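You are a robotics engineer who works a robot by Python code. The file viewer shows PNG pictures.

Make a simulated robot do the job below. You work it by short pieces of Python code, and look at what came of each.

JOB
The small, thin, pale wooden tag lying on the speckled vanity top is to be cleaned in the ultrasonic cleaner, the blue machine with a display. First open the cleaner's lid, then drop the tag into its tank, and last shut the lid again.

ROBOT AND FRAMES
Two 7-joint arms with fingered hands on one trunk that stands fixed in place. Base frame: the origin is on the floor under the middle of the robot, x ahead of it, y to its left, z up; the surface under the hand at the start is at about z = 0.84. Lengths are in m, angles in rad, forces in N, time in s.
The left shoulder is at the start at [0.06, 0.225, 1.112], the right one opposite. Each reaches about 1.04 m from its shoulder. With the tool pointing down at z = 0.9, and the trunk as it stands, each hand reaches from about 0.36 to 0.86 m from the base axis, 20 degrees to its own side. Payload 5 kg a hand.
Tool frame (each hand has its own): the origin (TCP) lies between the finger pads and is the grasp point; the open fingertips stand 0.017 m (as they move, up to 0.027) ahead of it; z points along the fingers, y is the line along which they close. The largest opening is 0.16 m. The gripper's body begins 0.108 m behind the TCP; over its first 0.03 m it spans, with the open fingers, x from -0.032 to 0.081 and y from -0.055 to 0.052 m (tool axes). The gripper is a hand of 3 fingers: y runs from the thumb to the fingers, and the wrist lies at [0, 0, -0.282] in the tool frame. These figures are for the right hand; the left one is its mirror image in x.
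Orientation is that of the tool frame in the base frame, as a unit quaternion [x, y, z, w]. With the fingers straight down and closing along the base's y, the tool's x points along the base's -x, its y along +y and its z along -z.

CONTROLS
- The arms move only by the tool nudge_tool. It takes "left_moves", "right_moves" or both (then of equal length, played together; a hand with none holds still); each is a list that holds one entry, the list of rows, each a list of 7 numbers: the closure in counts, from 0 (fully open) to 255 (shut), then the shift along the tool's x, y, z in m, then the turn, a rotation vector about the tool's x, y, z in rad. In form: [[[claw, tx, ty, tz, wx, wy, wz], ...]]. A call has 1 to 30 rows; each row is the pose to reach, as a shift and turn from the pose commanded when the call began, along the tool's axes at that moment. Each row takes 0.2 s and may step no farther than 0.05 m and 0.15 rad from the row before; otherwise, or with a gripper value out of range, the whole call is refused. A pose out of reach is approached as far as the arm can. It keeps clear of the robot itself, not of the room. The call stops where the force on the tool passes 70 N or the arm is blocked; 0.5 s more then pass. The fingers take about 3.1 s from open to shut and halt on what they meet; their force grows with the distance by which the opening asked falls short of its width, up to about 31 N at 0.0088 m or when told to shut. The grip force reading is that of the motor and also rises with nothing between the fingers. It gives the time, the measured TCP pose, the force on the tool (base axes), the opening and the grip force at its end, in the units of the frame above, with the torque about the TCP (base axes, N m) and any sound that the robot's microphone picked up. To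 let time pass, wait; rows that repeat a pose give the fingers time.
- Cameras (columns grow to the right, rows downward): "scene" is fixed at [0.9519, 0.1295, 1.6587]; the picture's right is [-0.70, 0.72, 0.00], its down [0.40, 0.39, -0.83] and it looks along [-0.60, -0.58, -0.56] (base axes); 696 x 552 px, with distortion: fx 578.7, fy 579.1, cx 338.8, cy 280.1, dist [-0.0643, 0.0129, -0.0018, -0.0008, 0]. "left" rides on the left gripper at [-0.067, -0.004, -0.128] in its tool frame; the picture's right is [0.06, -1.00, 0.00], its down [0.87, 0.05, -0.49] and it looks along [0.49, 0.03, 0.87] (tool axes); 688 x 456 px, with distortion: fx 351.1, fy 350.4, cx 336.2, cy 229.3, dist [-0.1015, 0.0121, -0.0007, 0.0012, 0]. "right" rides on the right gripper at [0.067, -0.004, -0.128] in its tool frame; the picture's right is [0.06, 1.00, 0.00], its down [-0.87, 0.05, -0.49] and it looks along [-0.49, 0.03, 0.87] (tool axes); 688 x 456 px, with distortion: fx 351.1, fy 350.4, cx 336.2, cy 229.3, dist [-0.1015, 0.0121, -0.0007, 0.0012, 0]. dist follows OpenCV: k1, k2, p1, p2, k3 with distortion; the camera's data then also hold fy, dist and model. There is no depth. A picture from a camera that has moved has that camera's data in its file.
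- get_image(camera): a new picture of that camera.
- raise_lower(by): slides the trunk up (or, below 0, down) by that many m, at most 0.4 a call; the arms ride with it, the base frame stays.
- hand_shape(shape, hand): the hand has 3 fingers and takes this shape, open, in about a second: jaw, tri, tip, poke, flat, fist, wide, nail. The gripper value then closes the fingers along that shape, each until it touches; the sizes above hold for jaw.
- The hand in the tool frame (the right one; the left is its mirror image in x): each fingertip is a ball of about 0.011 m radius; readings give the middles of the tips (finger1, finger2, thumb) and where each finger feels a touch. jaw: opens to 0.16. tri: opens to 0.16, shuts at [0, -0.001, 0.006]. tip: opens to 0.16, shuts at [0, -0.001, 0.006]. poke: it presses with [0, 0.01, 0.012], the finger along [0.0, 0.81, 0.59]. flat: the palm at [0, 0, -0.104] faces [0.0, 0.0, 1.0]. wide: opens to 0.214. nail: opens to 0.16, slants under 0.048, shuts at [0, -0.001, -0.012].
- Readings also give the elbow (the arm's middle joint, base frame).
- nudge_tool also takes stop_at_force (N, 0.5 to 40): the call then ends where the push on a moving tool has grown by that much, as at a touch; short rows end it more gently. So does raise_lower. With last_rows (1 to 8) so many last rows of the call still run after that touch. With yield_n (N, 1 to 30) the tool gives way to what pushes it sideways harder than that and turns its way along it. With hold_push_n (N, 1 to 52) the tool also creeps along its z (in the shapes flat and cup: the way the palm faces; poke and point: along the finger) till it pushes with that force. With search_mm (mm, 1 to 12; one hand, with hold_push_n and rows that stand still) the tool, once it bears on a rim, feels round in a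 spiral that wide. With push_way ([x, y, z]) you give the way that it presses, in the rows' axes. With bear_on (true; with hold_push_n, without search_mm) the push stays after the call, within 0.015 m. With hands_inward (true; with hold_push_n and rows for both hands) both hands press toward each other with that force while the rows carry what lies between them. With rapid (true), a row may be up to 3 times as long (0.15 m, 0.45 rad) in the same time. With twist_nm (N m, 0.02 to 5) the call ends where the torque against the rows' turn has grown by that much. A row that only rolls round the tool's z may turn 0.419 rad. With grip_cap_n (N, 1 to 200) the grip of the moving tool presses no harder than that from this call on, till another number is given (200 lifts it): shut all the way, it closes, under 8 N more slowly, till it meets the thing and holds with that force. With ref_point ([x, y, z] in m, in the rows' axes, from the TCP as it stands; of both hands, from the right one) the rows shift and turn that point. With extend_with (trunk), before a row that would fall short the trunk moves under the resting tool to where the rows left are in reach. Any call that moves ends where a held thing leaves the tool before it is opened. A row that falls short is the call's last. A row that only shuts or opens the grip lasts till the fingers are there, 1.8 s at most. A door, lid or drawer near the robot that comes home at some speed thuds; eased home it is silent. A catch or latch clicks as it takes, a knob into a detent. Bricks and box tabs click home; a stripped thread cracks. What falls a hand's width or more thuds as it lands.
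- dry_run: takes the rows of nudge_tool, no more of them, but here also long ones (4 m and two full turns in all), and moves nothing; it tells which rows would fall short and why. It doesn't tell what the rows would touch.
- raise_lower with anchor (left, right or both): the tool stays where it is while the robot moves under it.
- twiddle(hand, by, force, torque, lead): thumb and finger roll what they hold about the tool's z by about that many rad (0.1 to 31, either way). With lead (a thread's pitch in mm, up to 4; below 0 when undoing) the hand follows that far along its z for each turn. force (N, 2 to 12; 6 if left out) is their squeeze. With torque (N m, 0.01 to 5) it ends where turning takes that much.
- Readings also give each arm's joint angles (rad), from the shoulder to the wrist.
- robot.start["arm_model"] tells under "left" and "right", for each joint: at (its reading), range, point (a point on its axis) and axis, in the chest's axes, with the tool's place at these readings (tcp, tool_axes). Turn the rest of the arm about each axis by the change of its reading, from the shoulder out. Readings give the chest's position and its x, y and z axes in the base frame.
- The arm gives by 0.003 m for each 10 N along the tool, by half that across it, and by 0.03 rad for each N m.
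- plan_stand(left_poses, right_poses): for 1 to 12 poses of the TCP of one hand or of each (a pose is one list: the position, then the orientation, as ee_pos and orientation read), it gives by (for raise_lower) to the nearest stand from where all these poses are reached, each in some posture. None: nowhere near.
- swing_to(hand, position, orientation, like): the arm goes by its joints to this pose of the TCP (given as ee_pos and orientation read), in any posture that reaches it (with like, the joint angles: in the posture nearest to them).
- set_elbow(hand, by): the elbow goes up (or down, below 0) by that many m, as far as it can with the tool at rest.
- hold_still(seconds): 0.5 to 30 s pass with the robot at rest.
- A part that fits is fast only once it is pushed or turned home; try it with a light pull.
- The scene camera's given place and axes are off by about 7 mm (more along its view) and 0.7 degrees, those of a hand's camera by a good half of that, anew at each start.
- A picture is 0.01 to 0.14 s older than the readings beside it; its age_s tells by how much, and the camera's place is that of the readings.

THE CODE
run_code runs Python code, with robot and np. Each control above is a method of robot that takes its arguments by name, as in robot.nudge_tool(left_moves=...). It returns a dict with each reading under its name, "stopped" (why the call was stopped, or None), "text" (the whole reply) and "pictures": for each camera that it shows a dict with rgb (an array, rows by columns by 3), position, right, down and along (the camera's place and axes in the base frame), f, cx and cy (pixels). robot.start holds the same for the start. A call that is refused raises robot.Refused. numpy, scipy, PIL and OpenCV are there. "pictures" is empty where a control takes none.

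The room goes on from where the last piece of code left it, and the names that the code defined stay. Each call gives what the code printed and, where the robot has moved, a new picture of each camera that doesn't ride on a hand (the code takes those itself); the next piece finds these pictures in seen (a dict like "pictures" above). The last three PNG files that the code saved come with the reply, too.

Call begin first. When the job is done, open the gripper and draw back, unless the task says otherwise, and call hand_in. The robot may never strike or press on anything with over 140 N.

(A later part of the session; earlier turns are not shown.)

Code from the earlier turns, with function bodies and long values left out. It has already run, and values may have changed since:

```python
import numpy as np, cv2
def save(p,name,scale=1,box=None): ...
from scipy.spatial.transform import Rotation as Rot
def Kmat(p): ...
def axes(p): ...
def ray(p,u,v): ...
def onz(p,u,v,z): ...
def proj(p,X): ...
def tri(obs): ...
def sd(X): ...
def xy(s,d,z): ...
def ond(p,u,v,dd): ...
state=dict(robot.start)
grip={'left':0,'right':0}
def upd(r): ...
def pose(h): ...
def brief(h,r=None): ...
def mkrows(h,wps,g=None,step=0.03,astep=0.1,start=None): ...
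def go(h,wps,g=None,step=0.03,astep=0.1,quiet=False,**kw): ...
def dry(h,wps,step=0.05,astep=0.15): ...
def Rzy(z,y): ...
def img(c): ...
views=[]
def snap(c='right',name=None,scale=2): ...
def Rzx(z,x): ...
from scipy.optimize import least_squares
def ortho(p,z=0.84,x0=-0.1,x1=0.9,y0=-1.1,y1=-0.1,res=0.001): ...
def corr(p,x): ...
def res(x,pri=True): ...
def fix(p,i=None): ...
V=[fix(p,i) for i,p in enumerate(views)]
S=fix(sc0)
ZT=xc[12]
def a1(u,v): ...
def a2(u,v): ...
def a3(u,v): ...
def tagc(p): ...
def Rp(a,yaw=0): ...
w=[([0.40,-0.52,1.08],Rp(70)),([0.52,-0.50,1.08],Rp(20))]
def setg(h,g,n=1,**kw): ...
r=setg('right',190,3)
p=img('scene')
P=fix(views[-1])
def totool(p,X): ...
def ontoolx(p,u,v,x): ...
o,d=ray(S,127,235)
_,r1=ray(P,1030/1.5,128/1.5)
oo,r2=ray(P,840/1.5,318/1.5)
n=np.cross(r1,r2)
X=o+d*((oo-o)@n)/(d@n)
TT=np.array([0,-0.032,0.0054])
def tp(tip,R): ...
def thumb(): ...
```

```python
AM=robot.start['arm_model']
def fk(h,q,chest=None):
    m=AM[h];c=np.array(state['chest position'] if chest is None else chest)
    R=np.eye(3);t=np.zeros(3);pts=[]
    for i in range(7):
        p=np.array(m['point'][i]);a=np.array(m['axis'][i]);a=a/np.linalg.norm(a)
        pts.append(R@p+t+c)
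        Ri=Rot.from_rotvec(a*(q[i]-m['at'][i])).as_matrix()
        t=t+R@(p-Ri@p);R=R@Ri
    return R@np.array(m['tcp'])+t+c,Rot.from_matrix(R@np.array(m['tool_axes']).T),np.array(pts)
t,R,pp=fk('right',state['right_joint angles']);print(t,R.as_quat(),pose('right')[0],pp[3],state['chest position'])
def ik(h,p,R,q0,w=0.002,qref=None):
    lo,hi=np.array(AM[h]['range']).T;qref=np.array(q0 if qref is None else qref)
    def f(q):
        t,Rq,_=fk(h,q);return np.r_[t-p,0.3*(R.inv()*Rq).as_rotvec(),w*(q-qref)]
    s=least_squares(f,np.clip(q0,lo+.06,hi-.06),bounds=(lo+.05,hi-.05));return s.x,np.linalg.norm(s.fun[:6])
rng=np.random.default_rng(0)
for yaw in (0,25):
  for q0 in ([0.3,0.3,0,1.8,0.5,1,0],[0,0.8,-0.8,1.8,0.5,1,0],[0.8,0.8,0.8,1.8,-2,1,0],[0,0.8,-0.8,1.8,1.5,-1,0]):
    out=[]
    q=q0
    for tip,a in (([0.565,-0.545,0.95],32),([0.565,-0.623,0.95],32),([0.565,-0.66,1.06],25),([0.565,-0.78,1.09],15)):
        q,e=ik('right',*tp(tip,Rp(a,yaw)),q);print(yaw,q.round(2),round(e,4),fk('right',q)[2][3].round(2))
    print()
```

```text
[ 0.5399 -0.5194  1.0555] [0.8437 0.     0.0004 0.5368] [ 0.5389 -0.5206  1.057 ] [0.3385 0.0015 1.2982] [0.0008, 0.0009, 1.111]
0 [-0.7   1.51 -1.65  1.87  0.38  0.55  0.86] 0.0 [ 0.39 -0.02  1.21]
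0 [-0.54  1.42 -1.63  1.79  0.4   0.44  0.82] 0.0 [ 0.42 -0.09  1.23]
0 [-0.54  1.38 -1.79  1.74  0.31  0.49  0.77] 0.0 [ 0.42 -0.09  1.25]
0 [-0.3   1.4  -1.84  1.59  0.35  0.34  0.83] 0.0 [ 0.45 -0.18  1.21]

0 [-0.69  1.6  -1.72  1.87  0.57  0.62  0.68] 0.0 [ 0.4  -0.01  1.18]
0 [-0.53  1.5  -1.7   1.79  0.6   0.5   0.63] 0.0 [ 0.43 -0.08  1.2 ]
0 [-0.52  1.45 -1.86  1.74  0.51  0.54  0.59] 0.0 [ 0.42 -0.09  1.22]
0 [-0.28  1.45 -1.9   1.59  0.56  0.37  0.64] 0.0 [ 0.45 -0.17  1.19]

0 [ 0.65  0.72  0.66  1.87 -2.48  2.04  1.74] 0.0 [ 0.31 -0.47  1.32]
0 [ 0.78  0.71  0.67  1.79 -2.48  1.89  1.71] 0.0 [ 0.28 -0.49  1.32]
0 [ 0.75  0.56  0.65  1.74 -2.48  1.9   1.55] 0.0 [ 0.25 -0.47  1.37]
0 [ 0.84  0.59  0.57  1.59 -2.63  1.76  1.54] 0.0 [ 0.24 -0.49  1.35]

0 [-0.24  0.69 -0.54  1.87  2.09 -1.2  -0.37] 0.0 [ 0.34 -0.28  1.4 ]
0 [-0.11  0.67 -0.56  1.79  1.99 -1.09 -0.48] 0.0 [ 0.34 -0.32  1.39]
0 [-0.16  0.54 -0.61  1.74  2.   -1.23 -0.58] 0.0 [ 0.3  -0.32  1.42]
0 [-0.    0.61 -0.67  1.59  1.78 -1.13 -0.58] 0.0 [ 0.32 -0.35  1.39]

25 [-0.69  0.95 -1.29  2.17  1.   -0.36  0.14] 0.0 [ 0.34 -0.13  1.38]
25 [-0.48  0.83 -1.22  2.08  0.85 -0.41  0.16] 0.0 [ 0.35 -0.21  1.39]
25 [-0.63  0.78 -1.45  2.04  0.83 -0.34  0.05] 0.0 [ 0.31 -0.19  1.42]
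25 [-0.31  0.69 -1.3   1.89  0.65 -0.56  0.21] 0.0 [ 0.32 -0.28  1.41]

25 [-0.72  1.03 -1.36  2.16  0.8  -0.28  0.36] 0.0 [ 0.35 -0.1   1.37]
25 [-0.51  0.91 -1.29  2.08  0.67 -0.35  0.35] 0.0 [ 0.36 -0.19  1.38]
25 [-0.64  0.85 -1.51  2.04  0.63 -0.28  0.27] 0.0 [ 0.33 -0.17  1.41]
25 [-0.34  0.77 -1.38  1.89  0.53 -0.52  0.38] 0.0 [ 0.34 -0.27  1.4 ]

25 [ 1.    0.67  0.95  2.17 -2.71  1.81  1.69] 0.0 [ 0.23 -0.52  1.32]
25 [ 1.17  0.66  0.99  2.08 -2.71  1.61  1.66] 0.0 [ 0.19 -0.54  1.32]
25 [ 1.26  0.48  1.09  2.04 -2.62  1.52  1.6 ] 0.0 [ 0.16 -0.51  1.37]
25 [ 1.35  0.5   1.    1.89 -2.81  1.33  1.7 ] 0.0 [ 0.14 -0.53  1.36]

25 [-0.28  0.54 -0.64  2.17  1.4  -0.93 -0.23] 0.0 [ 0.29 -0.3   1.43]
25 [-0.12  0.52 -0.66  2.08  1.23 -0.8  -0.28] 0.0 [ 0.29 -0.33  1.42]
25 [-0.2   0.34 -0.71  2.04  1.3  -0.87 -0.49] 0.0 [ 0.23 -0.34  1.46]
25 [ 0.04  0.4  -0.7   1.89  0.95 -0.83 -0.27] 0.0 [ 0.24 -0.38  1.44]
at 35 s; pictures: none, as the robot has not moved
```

```python
_go=go
def go(h,wps,**kw):
    r=_go(h,wps,**kw)
    if any('out of reach' in k for k in r): raise RuntimeError('fell short')
    return r
def simswing(h,q1,q0=None):
    q0=np.array(state[h+'_joint angles'] if q0 is None else q0)
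    for a in np.linspace(0,1,9):
        t,R,pp=fk(h,q0+(np.array(q1)-q0)*a);print(round(a,2),'tcp',t.round(2),'d',sd(t)[1].round(2),'wrist',pp[5].round(2),'elb',pp[3].round(2))
go('right',[([0.46,-0.47,1.13],Rp(40,25))])
for like in ([-0.28,0.54,-0.64,2.17,1.4,-0.93,-0.23],[1.,0.67,0.95,2.17,-2.71,1.81,1.69],[0.35,0.33,0.07,1.9,-1.5,1.3,0.5]):
    q,e=ik('right',np.array([0.46,-0.42,1.13]),Rp(60,25),like);print(q,e);simswing('right',q)
```

```text
right stop: None pos [0.4604, -0.4685, 1.1291] q [0.885, 0.197, 0.094, 0.411] F [0.1, -0.7, 0.5] T [-0.02, 0.01, -0.01] gap 0.041 gf 0.0 elb [0.1347, -0.0623, 1.4739] j [1.698, -0.82, 1.227, 2.34, -0.541, 0.333, 1.126]
    right joints allow a turn about the tool's z of : [3.491, -4.712]
[-0.5284 -0.0769 -0.4291  2.134   2.5232 -1.3402 -1.0961] 4.053617575919096e-05
0.0 tcp [ 0.46 -0.47  1.13] d 0.66 wrist [ 0.37 -0.27  1.31] elb [ 0.13 -0.06  1.47]
0.12 tcp [ 0.52 -0.42  1.22] d 0.67 wrist [ 0.33 -0.27  1.37] elb [ 0.06 -0.09  1.49]
0.25 tcp [ 0.55 -0.4   1.31] d 0.67 wrist [ 0.31 -0.29  1.4 ] elb [-0.   -0.14  1.5 ]
0.38 tcp [ 0.54 -0.43  1.38] d 0.69 wrist [ 0.29 -0.31  1.42] elb [-0.04 -0.21  1.5 ]
0.5 tcp [ 0.53 -0.48  1.4 ] d 0.71 wrist [ 0.29 -0.33  1.42] elb [-0.05 -0.27  1.5 ]
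0.62 tcp [ 0.53 -0.51  1.35] d 0.74 wrist [ 0.31 -0.34  1.41] elb [-0.04 -0.32  1.49]
0.75 tcp [ 0.52 -0.52  1.27] d 0.73 wrist [ 0.34 -0.34  1.4 ] elb [-0.01 -0.36  1.49]
0.88 tcp [ 0.5  -0.48  1.19] d 0.69 wrist [ 0.37 -0.33  1.39] elb [ 0.03 -0.38  1.48]
1.0 tcp [ 0.46 -0.42  1.13] d 0.62 wrist [ 0.4  -0.29  1.37] elb [ 0.07 -0.37  1.49]
[ 0.7392 -0.0983  0.7627  2.1334 -1.2466  1.2229  1.2538] 7.402987423503883e-05
0.0 tcp [ 0.46 -0.47  1.13] d 0.66 wrist [ 0.37 -0.27  1.31] elb [ 0.13 -0.06  1.47]
0.12 tcp [ 0.46 -0.46  1.14] d 0.65 wrist [ 0.36 -0.27  1.34] elb [ 0.1  -0.09  1.49]
0.25 tcp [ 0.45 -0.45  1.15] d 0.64 wrist [ 0.36 -0.28  1.35] elb [ 0.07 -0.12  1.5 ]
0.38 tcp [ 0.45 -0.44  1.16] d 0.63 wrist [ 0.35 -0.28  1.37] elb [ 0.05 -0.16  1.51]
0.5 tcp [ 0.45 -0.44  1.16] d 0.63 wrist [ 0.35 -0.29  1.38] elb [ 0.04 -0.2   1.51]
0.62 tcp [ 0.45 -0.43  1.16] d 0.62 wrist [ 0.36 -0.29  1.38] elb [ 0.03 -0.24  1.51]
0.75 tcp [ 0.45 -0.43  1.15] d 0.62 wrist [ 0.37 -0.3   1.38] elb [ 0.04 -0.28  1.51]
0.88 tcp [ 0.45 -0.43  1.14] d 0.62 wrist [ 0.38 -0.3   1.38] elb [ 0.05 -0.31  1.51]
1.0 tcp [ 0.46 -0.42  1.13] d 0.62 wrist [ 0.4  -0.29  1.37] elb [ 0.07 -0.34  1.5 ]
[ 0.1808 -0.0717  0.2427  2.1334 -1.3113  1.2814  1.2743] 2.3508708656073705e-05
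0.0 tcp [ 0.46 -0.47  1.13] d 0.66 wrist [ 0.37 -0.27  1.31] elb [ 0.13 -0.06  1.47]
0.12 tcp [ 0.46 -0.46  1.16] d 0.64 wrist [ 0.35 -0.27  1.35] elb [ 0.08 -0.09  1.49]
0.25 tcp [ 0.45 -0.45  1.18] d 0.63 wrist [ 0.33 -0.28  1.38] elb [ 0.04 -0.13  1.5 ]
0.38 tcp [ 0.44 -0.45  1.19] d 0.63 wrist [ 0.33 -0.29  1.4 ] elb [ 0.01 -0.18  1.51]
0.5 tcp [ 0.44 -0.44  1.19] d 0.62 wrist [ 0.33 -0.3   1.4 ] elb [-0.   -0.23  1.51]
0.62 tcp [ 0.44 -0.44  1.18] d 0.62 wrist [ 0.33 -0.31  1.4 ] elb [-0.   -0.27  1.51]
0.75 tcp [ 0.44 -0.44  1.16] d 0.62 wrist [ 0.35 -0.32  1.4 ] elb [ 0.01 -0.31  1.5 ]
0.88 tcp [ 0.45 -0.43  1.14] d 0.62 wrist [ 0.37 -0.31  1.39] elb [ 0.04 -0.34  1.5 ]
1.0 tcp [ 0.46 -0.42  1.13] d 0.62 wrist [ 0.4  -0.29  1.37] elb [ 0.07 -0.35  1.49]
at 37 s; pictures: scene
```

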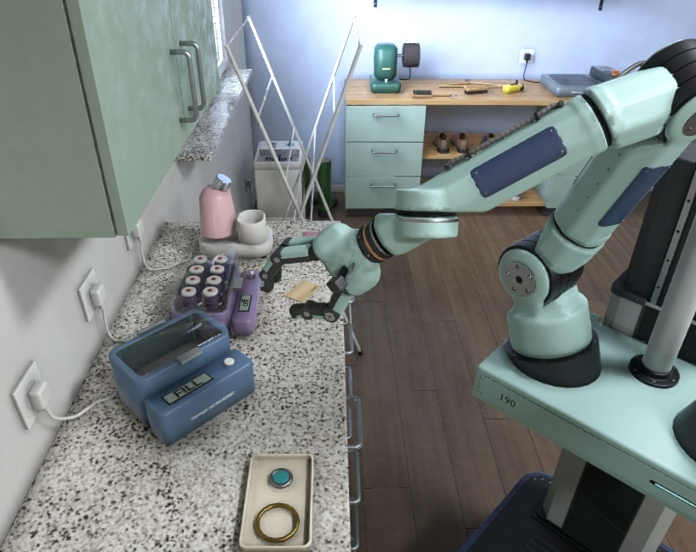

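```python
pt=np.array([0.50,-0.46,1.08]);Rt=Rp(45,10)
q,e=ik('right',pt,Rt,[0.1,0.4,-0.1,2.0,-1.6,1.4,1.0]);print(q,e);simswing('right',q)
mx=max(sd(fk('right',np.array(state['right_joint angles'])*(1-a)+q*a)[0])[1] for a in np.linspace(0,1,20))
assert mx<0.72
r=upd(robot.swing_to(hand='right',position=list(pt),orientation=list(Rt.as_quat()),like=list(q)));brief('right',r)
dry('right',[tp([0.565,-0.545,0.95],Rp(32,10)),tp([0.565,-0.623,0.95],Rp(32,10)),tp([0.565,-0.66,1.06],Rp(25,10)),tp([0.565,-0.78,1.09],Rp(12,10))])
```

```text
[-0.0361  0.2073  0.0145  2.1172 -1.7097  1.4428  1.7754] 2.2224600794069462e-05
0.0 tcp [ 0.46 -0.47  1.13] d 0.66 wrist [ 0.37 -0.27  1.31] elb [ 0.13 -0.06  1.47]
0.12 tcp [ 0.45 -0.46  1.16] d 0.65 wrist [ 0.35 -0.28  1.35] elb [ 0.07 -0.1   1.5 ]
0.25 tcp [ 0.44 -0.46  1.18] d 0.64 wrist [ 0.33 -0.3   1.38] elb [ 0.03 -0.16  1.51]
0.38 tcp [ 0.43 -0.47  1.17] d 0.64 wrist [ 0.33 -0.32  1.39] elb [ 0.01 -0.22  1.51]
0.5 tcp [ 0.44 -0.48  1.15] d 0.65 wrist [ 0.34 -0.34  1.38] elb [ 0.02 -0.28  1.51]
0.62 tcp [ 0.44 -0.48  1.13] d 0.65 wrist [ 0.37 -0.34  1.36] elb [ 0.04 -0.33  1.5 ]
0.75 tcp [ 0.46 -0.48  1.1 ] d 0.66 wrist [ 0.4  -0.33  1.34] elb [ 0.08 -0.36  1.49]
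0.88 tcp [ 0.48 -0.47  1.09] d 0.67 wrist [ 0.44 -0.31  1.31] elb [ 0.13 -0.37  1.48]
1.0 tcp [ 0.5  -0.46  1.08] d 0.68 wrist [ 0.47 -0.26  1.28] elb [ 0.18 -0.35  1.47]
right stop: None pos [0.5009, -0.4601, 1.0796] q [0.921, 0.081, 0.033, 0.379] F [0.6, -0.1, 0.2] T [-0.02, -0.02, -0.02] gap 0.041 gf 0.0 elb [0.181, -0.3539, 1.4728] j [-0.014, 0.209, 0.04, 2.114, -1.709, 1.445, 1.773]
every row is in reach
right fingertips at the last pose, as now bent (base frame): [[0.581, -0.79, 1.153], [0.551, -0.796, 1.153], [0.564, -0.779, 1.091]]
at 43 s; pictures: scene
```

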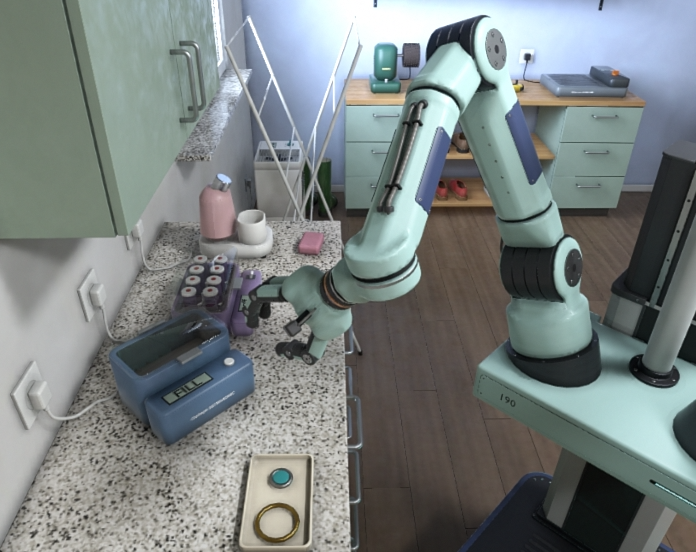

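```python
go('right',[tp([0.565,-0.53,0.99],Rp(32,10)),tp([0.565,-0.545,0.95],Rp(32,10))],step=0.02)
print(thumb())
go('right',[tp([0.565,-0.60,0.947],Rp(32,10))],step=0.008,stop_at_force=4)
print(thumb())
snap(name='v1.png',scale=1.5)
```

```text
right stop: None pos [0.5636, -0.5567, 0.9806] q [0.871, 0.074, 0.043, 0.484] F [0.3, -0.4, -0.2] T [0.02, 0.02, -0.03] gap 0.041 gf 0.0 elb [0.304, -0.3575, 1.4052] j [0.073, 0.553, -0.134, 2.005, -2.087, 1.361, 2.117]
    right joints allow a turn about the tool's z of : [1.396, -5.236]
[ 0.5611 -0.5439  0.9501]
right stop: None pos [0.5699, -0.6118, 0.9764] q [0.871, 0.074, 0.044, 0.484] F [-0.1, -0.7, 0.6] T [0.03, -0.02, 0.0] gap 0.041 gf 0.0 elb [0.3014, -0.3782, 1.3987] j [0.159, 0.553, -0.162, 1.941, -2.11, 1.257, 2.105]
    right joints allow a turn about the tool's z of : [1.047, -5.236]
[ 0.5674 -0.599   0.9459]
at 48 s; pictures: scene, v1.png
```

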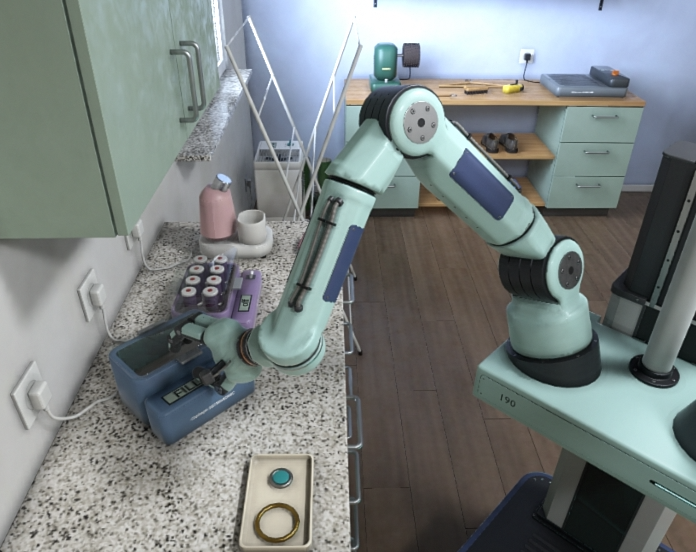

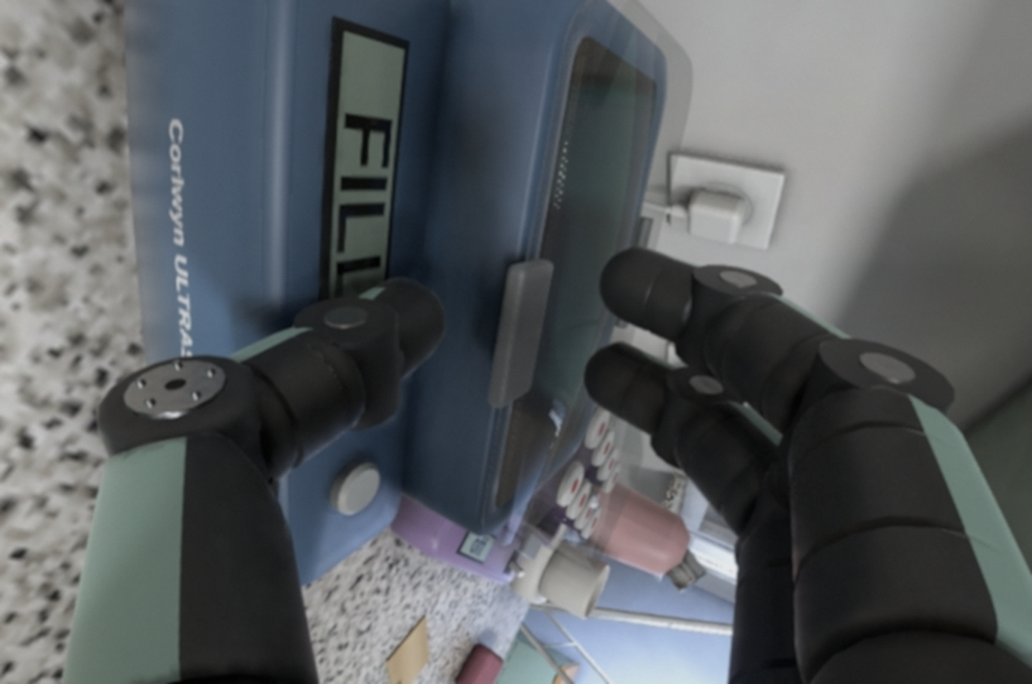

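```python
def _go(h,wps,g=None,step=0.03,astep=0.1,quiet=False,hold=2,**kw):
    rows=mkrows(h,wps,g,step,astep)
    assert len(rows)<=30,len(rows)
    rows+= [rows[-1]]*min(hold,30-len(rows))
    if g is not None: grip[h]=g
    r=upd(robot.nudge_tool(**{h+'_moves':[rows]},**kw))
    if not quiet: brief(h,r)
    return r
upd(robot.hold_still(seconds=0.5))
H=np.array([0.565,-0.762,0.960])
def lidpt(th,r,n,x=0.565):
    t=np.radians(th); return np.array([x,H[1]+r*np.cos(t)-n*np.sin(t),H[2]+r*np.sin(t)+n*np.cos(t)])
r=go('right',[tp([0.565,-0.6235,0.948],Rp(32,10))],step=0.005,stop_at_force=3);print(thumb())
if not r['stopped']:
    r=go('right',[tp(lidpt(t,0.138,-0.0065),Rp(32,10)) for t in (0,4,8,12)],step=0.005,stop_at_force=6);print(thumb())
snap(name='v1.png',scale=1.5)
```

```text
right stop: None pos [0.5665, -0.6371, 0.9794] q [0.87, 0.079, 0.041, 0.484] F [-0.4, 0.3, 0.3] T [0.03, -0.01, 0.02] gap 0.041 gf 0.0 elb [0.2936, -0.3858, 1.3985] j [0.195, 0.545, -0.173, 1.92, -2.115, 1.21, 2.086]
    left_mean force : [0.18, 0.11, -0.31]
    right_mean force : [0.1, 0.03, 0.05]
    right joints allow a turn about the tool's z of : [1.047, -5.236]
[ 0.5636 -0.6243  0.9489]
right stop: None pos [0.5684, -0.6375, 1.011] q [0.87, 0.079, 0.041, 0.484] F [0.5, -0.2, -0.2] T [0.01, 0.01, 0.01] gap 0.0422 gf 0.0 elb [0.2775, -0.3851, 1.414] j [0.175, 0.485, -0.173, 1.911, -2.068, 1.215, 2.0]
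    left_mean force : [-0.38, 0.08, 0.03]
    right_mean force : [-0.41, 0.05, -0.58]
    right_touch : [None, None, [0.0, -0.022, -0.0002]]
    right joints allow a turn about the tool's z of : [1.047, -5.061]
[ 0.5662 -0.6253  0.9817]
at 52 s; pictures: scene, v1.png
```

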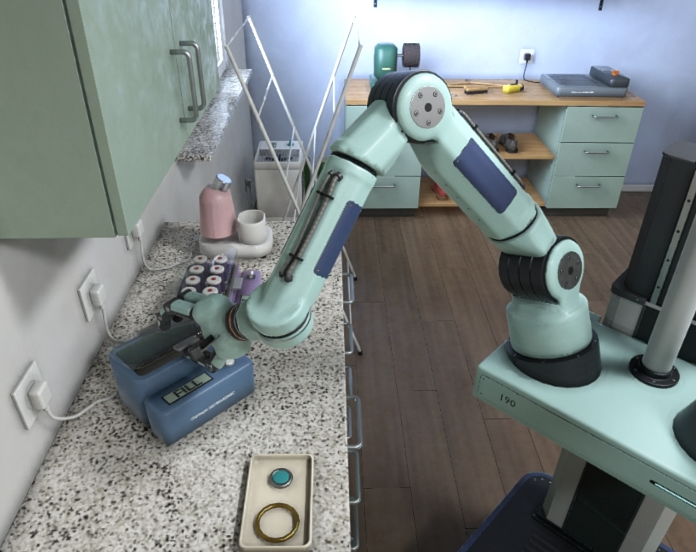

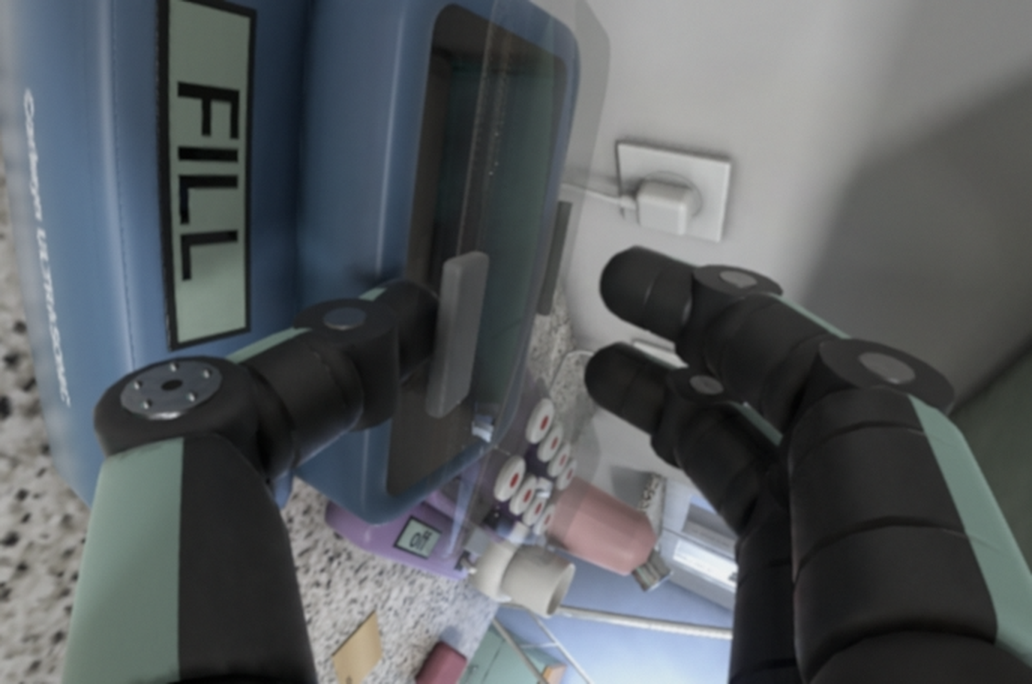

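```python
r=go('right',[tp(lidpt(t,0.136,-0.0065),Rp(32-(t-12)*0.2,10)) for t in range(16,41,4)],step=0.012,stop_at_force=6);print(thumb())
snap(name='v1.png',scale=1.2)
r=go('right',[tp(lidpt(t,0.136,-0.0065),Rp(26.4,10)) for t in (38,36,34)],step=0.012,stop_at_force=6,hold=4);print(thumb())
snap(name='v2.png',scale=1.2)
```

```text
right stop: None pos [0.5655, -0.6647, 1.0731] q [0.848, 0.073, 0.048, 0.522] F [0.2, 0.4, -0.3] T [-0.02, 0.01, -0.04] gap 0.0414 gf 0.0 elb [0.2533, -0.3831, 1.4297] j [0.145, 0.414, -0.209, 1.883, -2.107, 1.255, 1.927]
    left_mean force : [0.05, -0.43, 0.12]
    right_mean force : [0.27, 0.13, -0.07]
    right joints allow a turn about the tool's z of : [1.047, -5.061]
[ 0.5641 -0.655   1.0429]
right stop: None pos [0.5675, -0.6544, 1.0625] q [0.847, 0.074, 0.045, 0.524] F [-0.4, 0.2, 0.1] T [-0.03, -0.02, 0.02] gap 0.0416 gf 0.0 elb [0.2602, -0.3749, 1.4271] j [0.134, 0.436, -0.209, 1.899, -2.122, 1.278, 1.951]
    left_mean force : [-0.04, 0.11, 0.0]
    right_mean force : [0.25, 0.06, -0.4]
    right_touch : [None, None, [-0.0013, -0.0214, 0.006]]
    right joints allow a turn about the tool's z of : [1.047, -5.061]
[ 0.5659 -0.6449  1.0322]
at 57 s; pictures: scene, v1.png, v2.png
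```

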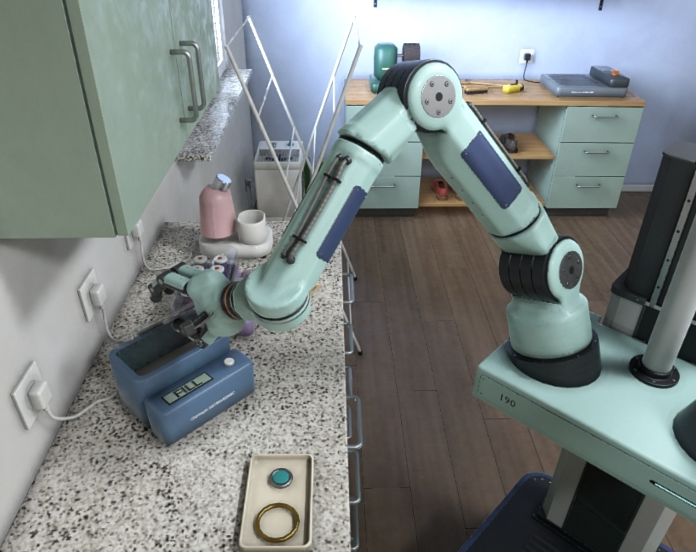

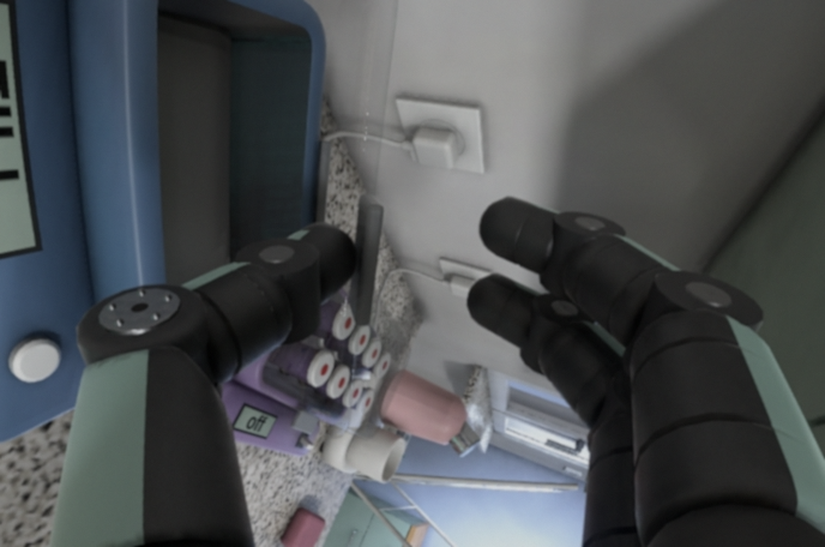

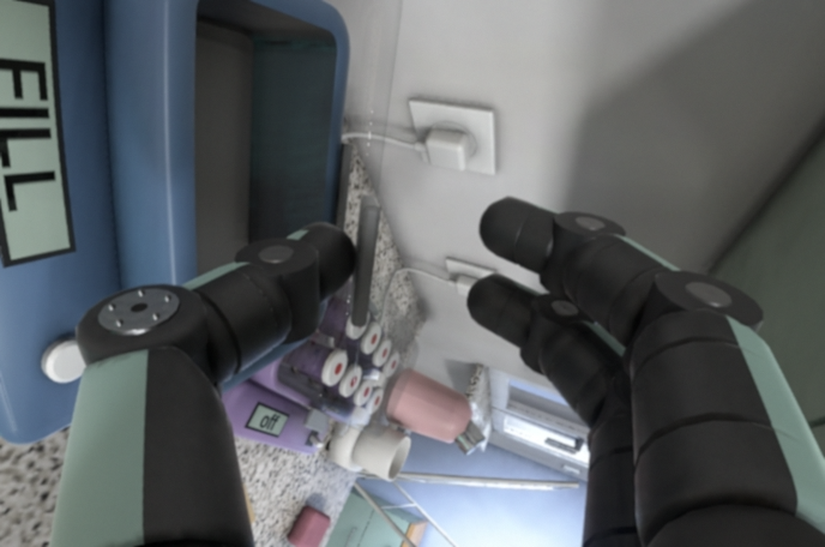

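```python
def al(t): return np.interp(t,[34,60,100],[26.4,20,14])
r=go('right',[tp(lidpt(t,0.135,-0.0065),Rp(al(t),10)) for t in range(39,76,4)],step=0.012,stop_at_force=4);print(thumb())
snap(name='v1.png',scale=1.5)
save(img('scene'),'s1.png',3,(60,160,400,460))
```

```text
right stop: None pos [0.5662, -0.7244, 1.1214] q [0.803, 0.068, 0.049, 0.59] F [0.6, -0.9, 0.2] T [-0.03, -0.01, -0.05] gap 0.0411 gf 0.1 elb [0.2545, -0.3881, 1.4253] j [0.166, 0.417, -0.284, 1.82, -2.262, 1.269, 1.944]
    left_mean force : [0.1, 0.07, 0.43]
    right_mean force : [-0.16, -0.13, 0.43]
    right joints allow a turn about the tool's z of : [1.222, -5.236]
[ 0.5655 -0.7197  1.09  ]
at 62 s; pictures: scene, v1.png, s1.png
```

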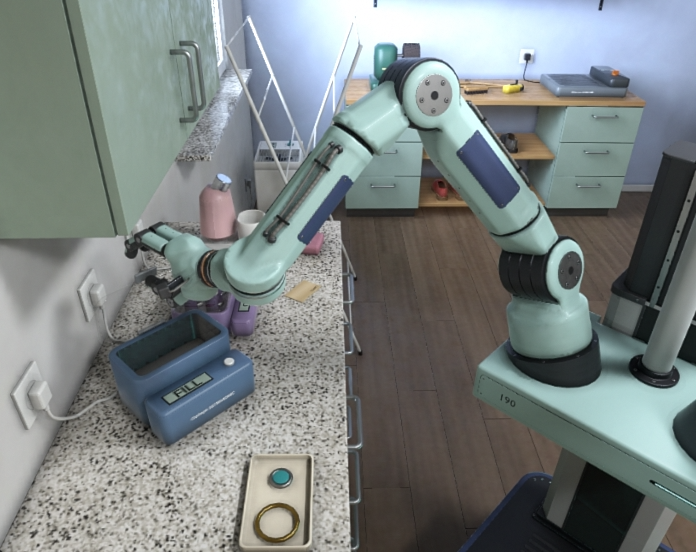

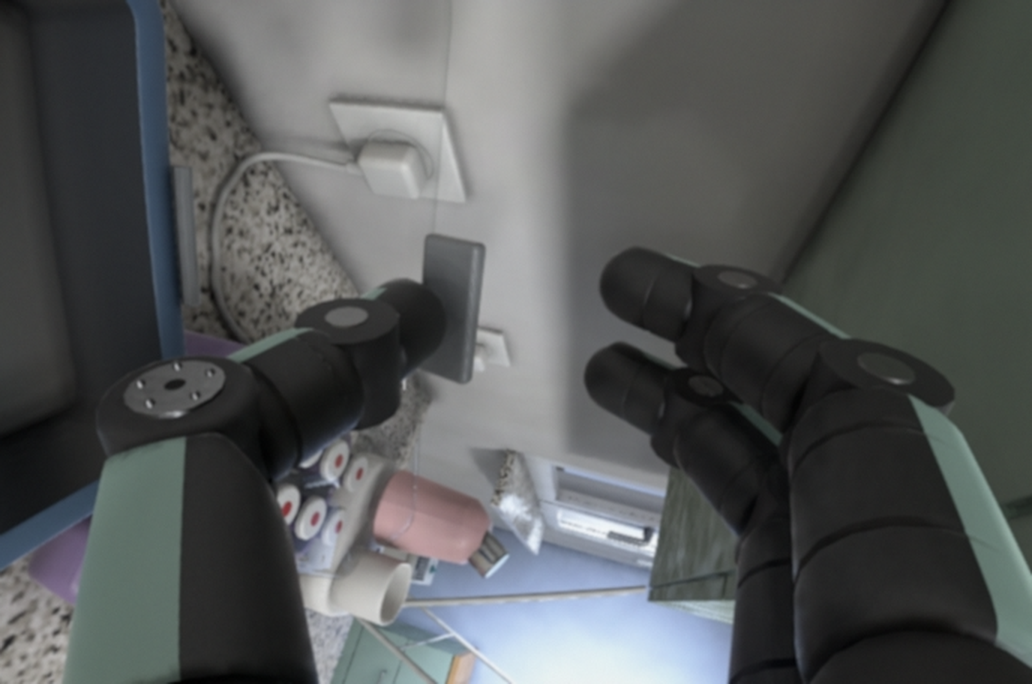

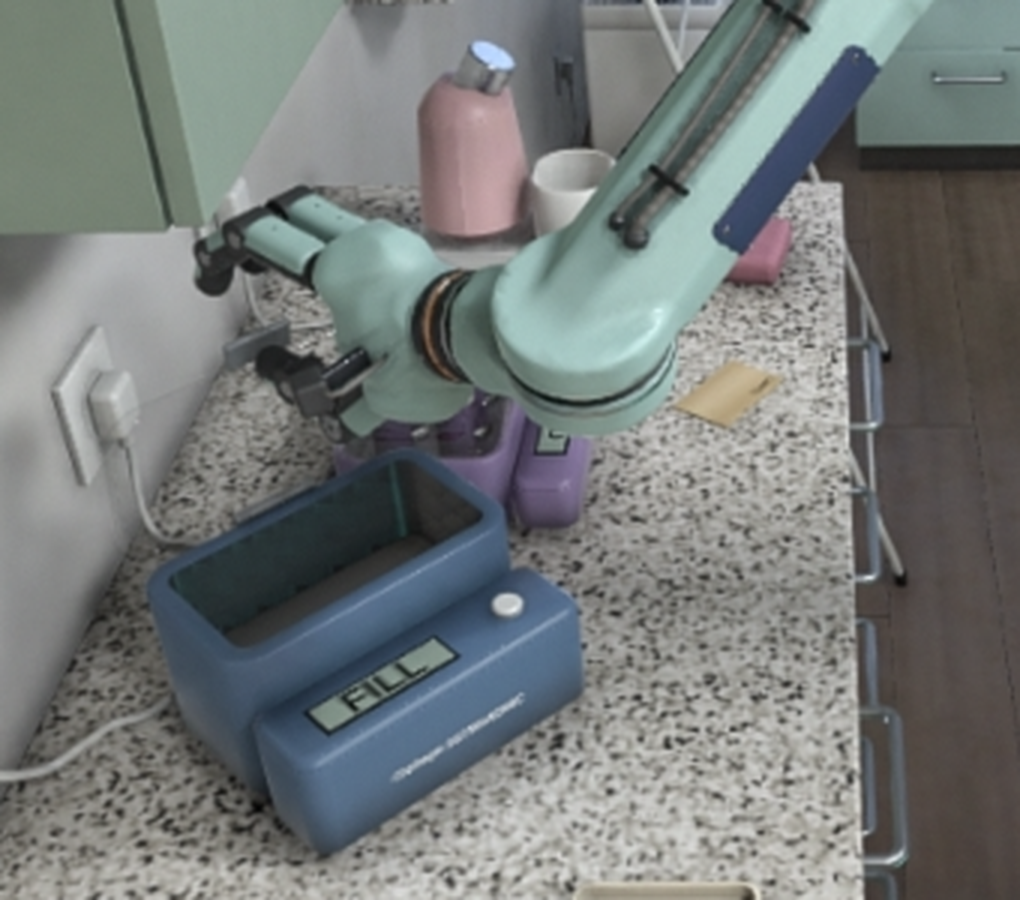

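```python
r=go('right',[tp(lidpt(t,0.135,-0.0065),Rp(al(t),10)) for t in np.arange(77,92,2)],step=0.012,stop_at_force=3,hold=4);print(thumb())
snap(name='v1.png',scale=1.5)
save(img('scene'),'s1.png',3,(60,160,400,460))
```

```text
right stop: None pos [0.567, -0.7612, 1.1263] q [0.794, 0.072, 0.051, 0.602] F [-0.4, -0.2, 0.3] T [0.01, -0.02, 0.02] gap 0.0414 gf 0.1 elb [0.2548, -0.3974, 1.4192] j [0.218, 0.433, -0.302, 1.768, -2.297, 1.204, 1.969]
    left_mean force : [0.06, -0.08, 0.0]
    right_mean force : [0.05, -0.02, 0.16]
    right joints allow a turn about the tool's z of : [1.047, -6.283]
[ 0.5663 -0.7575  1.0947]
at 64 s; pictures: scene, v1.png, s1.png
```

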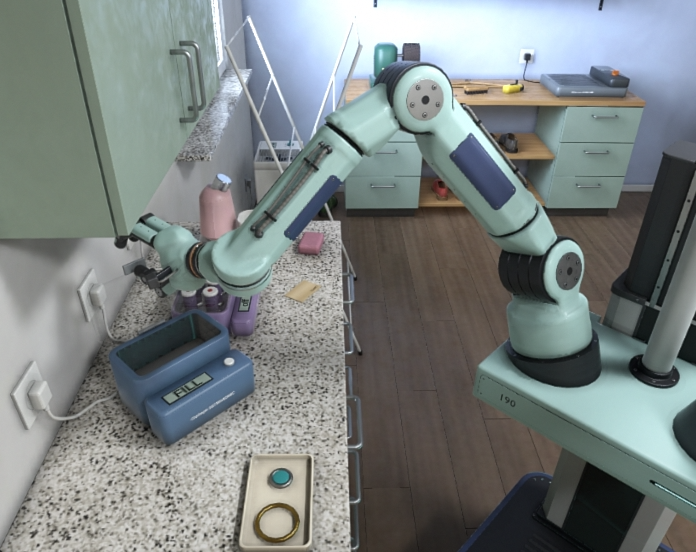

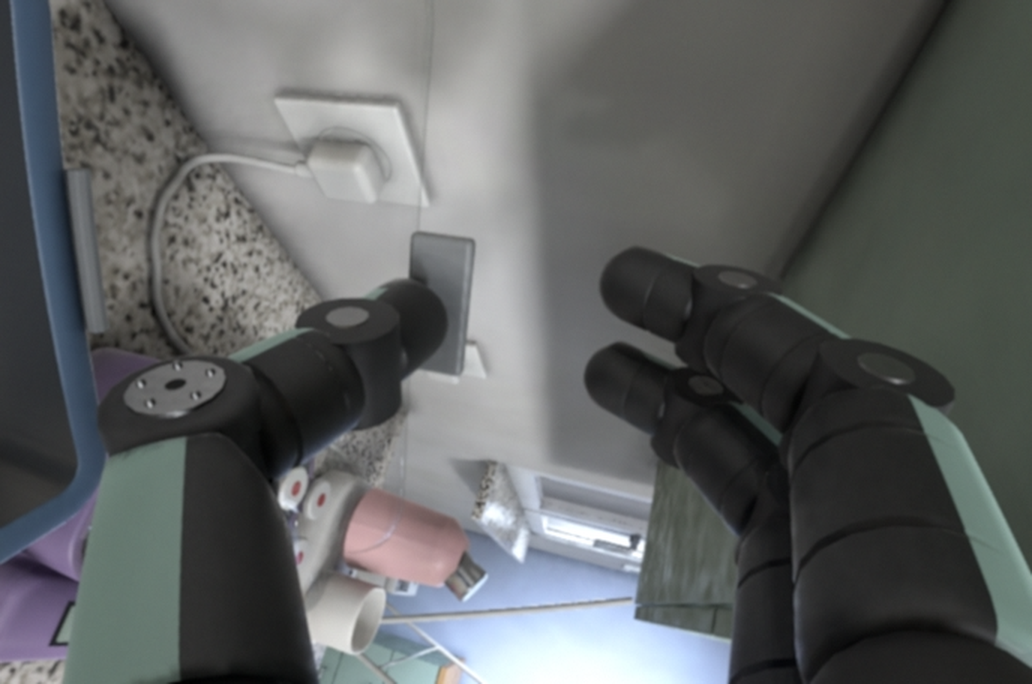

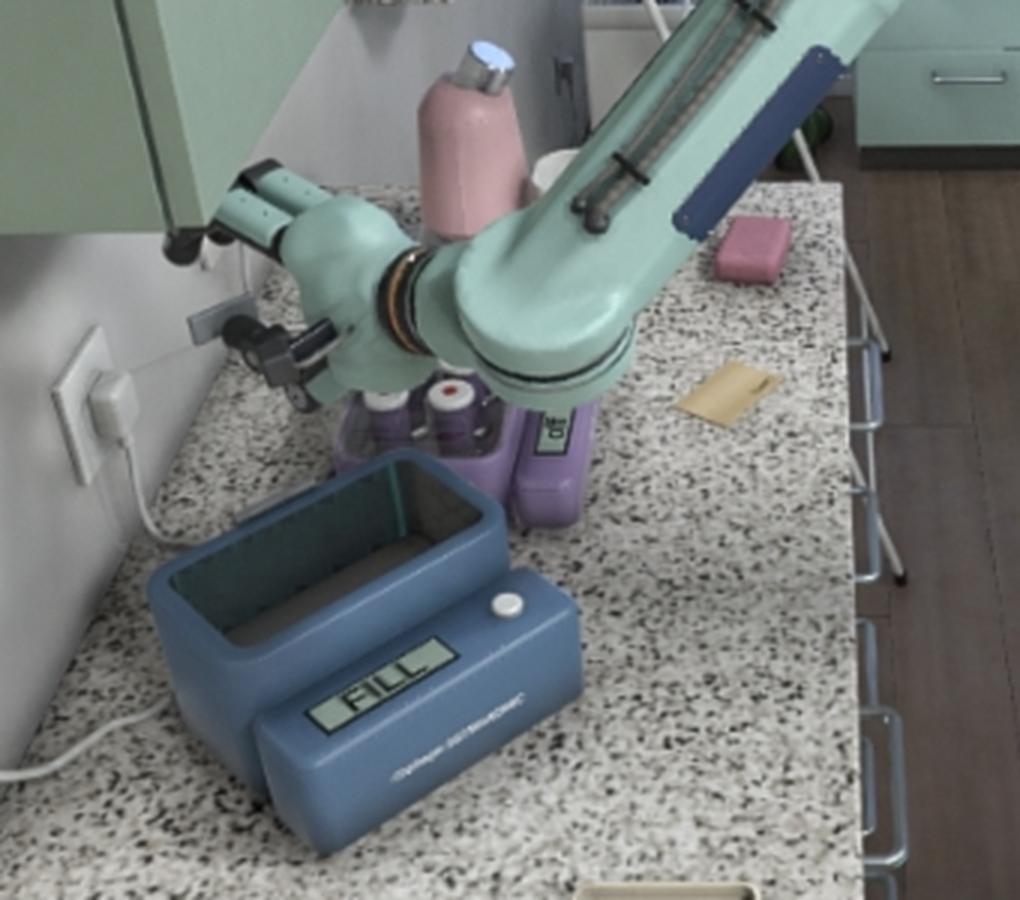

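```python
r=go('right',[tp(lidpt(t,0.135,-0.0065),Rp(al(t),10)) for t in np.arange(92.5,100.1,1.5)],step=0.012,stop_at_force=2.5,hold=5);print(thumb())
snap(name='v1.png',scale=1.5)
save(img('scene'),'s1.png',3,(60,160,400,460))
```

```text
right stop: None pos [0.5624, -0.7809, 1.1271] q [0.785, 0.067, 0.058, 0.613] F [-0.5, -0.8, 0.0] T [0.0, -0.02, 0.01] gap 0.0417 gf 0.0 elb [0.2596, -0.4026, 1.4133] j [0.25, 0.449, -0.316, 1.752, -2.349, 1.187, 2.026]
    left_mean force : [0.06, 0.15, 0.07]
    right_mean force : [0.18, -0.14, -0.04]
    right joints allow a turn about the tool's z of : [1.047, -6.283]
[ 0.5619 -0.7776  1.0937]
at 67 s; pictures: scene, v1.png, s1.png
```

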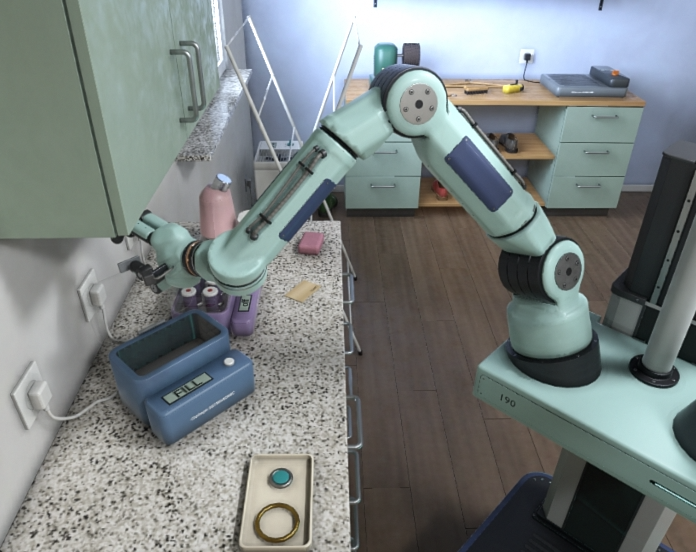

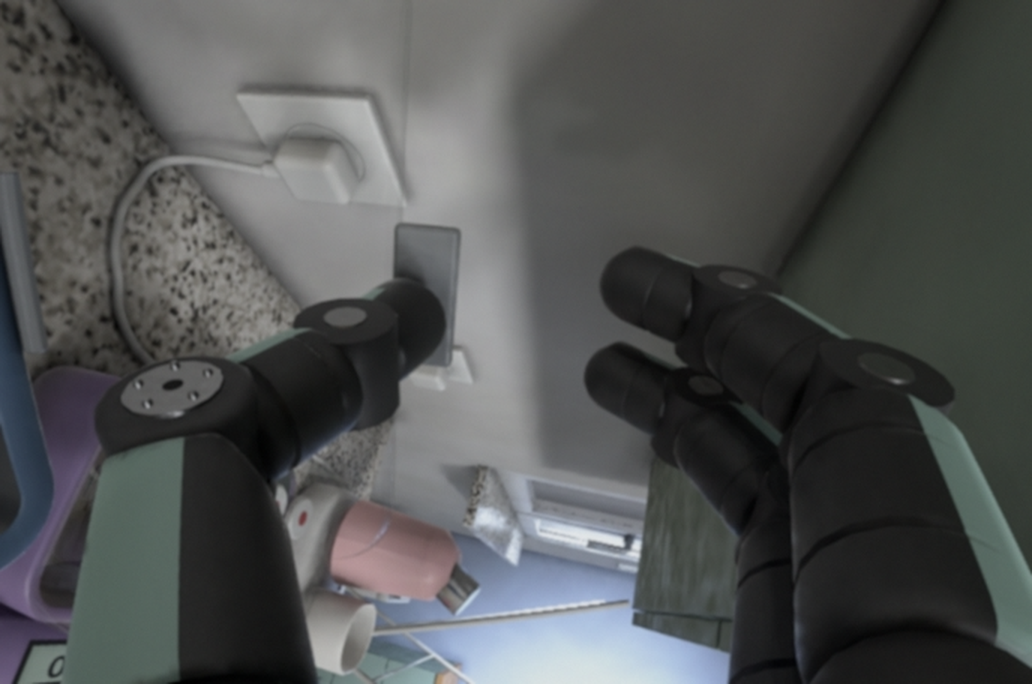

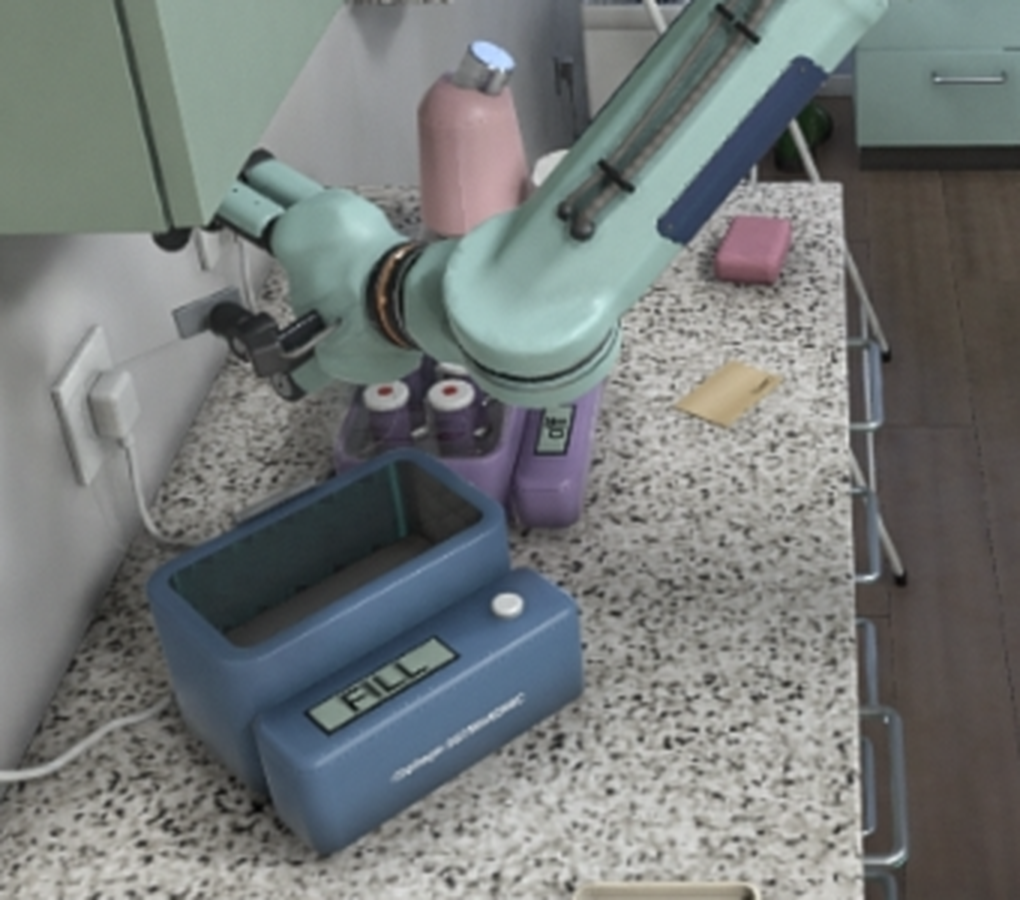

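```python
r=go('right',[tp(lidpt(93,0.135,-0.0065),Rp(14,10))],step=0.005,hold=5);print(thumb())
def lidang(p,uv,r=0.144,n=0.0045,x=0.587):
    ts=np.arange(-2,125,0.25);e=[np.linalg.norm(proj(p,lidpt(t,r,n,x))[0]-uv) for t in ts];return ts[np.argmin(e)],min(e)
snap(name='v1.png',scale=1.5)
upd(robot.hold_still(seconds=3))
snap(name='v2.png',scale=1.5)
print(lidang(fix(views[-3]),np.array([460,228])/1.5))
```

```text
right stop: None pos [0.5663, -0.7668, 1.1271] q [0.785, 0.069, 0.054, 0.614] F [0.4, 0.0, 0.4] T [-0.01, 0.02, 0.01] gap 0.0417 gf 0.0 elb [0.2612, -0.3951, 1.4155] j [0.218, 0.447, -0.314, 1.77, -2.34, 1.222, 2.0]
    left_mean force : [-0.06, 0.09, -0.15]
    right_mean force : [-0.04, 0.07, -0.1]
    right joints allow a turn about the tool's z of : [1.047, -6.283]
[ 0.5655 -0.7635  1.0937]
(np.float64(106.75), np.float64(3.584807917619374))
at 71 s; pictures: scene, v1.png, v2.png
```

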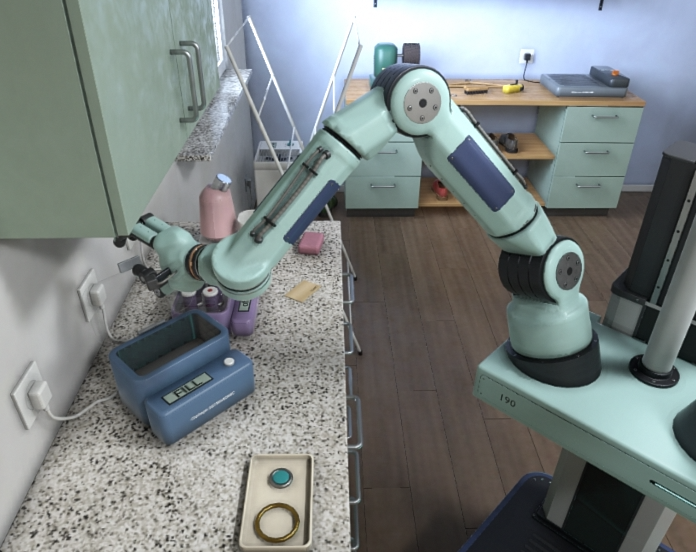

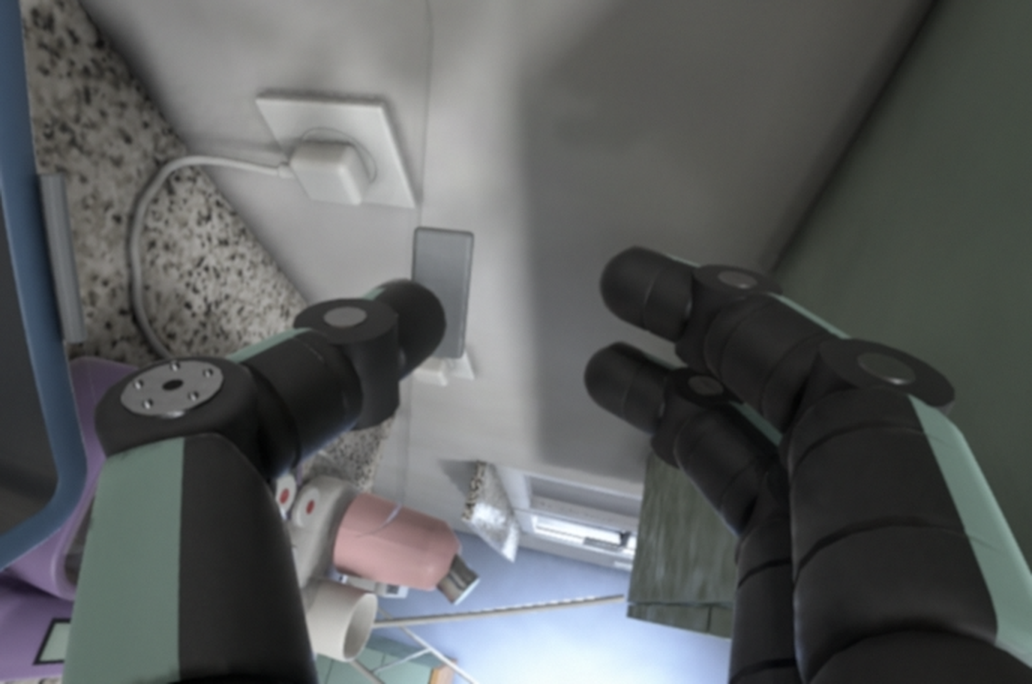

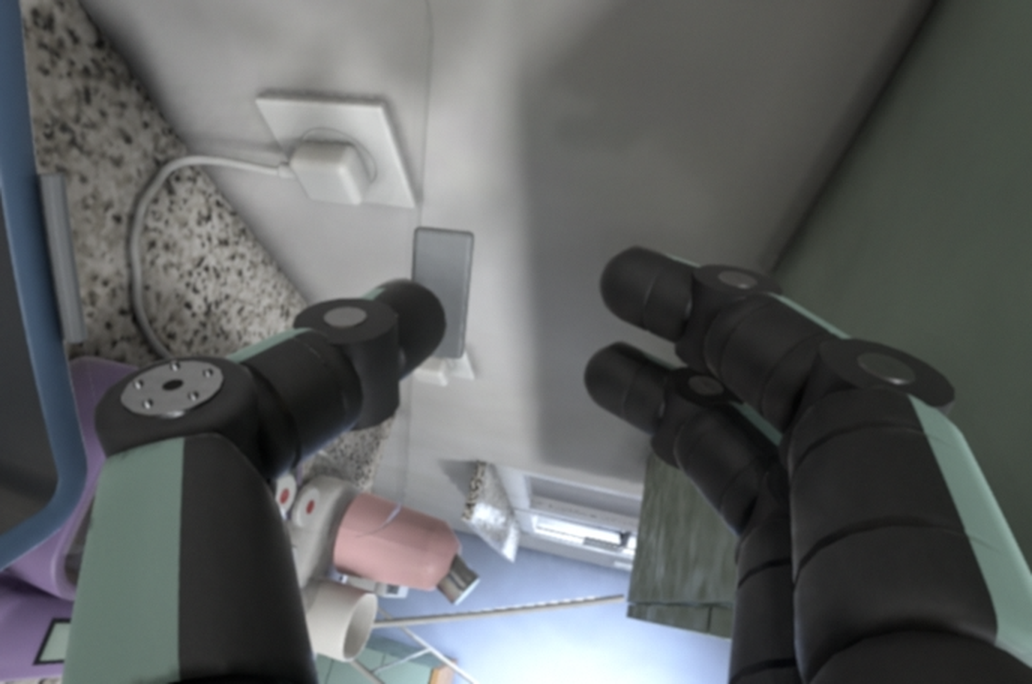

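```python
go('right',[([0.54,-0.62,1.12],Rp(18,10)),([0.47,-0.56,1.10],Rp(45,30))],step=0.02)
snap(name='v1.png',scale=1.5)
dry('right',[([0.33,-0.60,1.08],Rp(80,20)),([0.153,-0.774,0.98],Rp(90,11.8))])
```

```text
right stop: None pos [0.4703, -0.5588, 1.1005] q [0.892, 0.24, 0.1, 0.37] F [0.9, 0.6, -0.7] T [-0.02, 0.02, -0.01] gap 0.042 gf 0.1 elb [0.0715, -0.3728, 1.4868] j [0.058, -0.072, -0.209, 2.253, -1.749, 0.908, 1.55]
    left_mean force : [0.59, 0.02, -0.06]
    right_mean force : [-0.23, 0.09, 0.05]
    right joints allow a turn about the tool's z of : [1.396, -4.538]
every row is in reach
right fingertips at the last pose, as now bent (base frame): [[0.173, -0.8, 0.975], [0.143, -0.806, 0.975], [0.145, -0.74, 0.976]]
at 75 s; pictures: scene, v1.png
```

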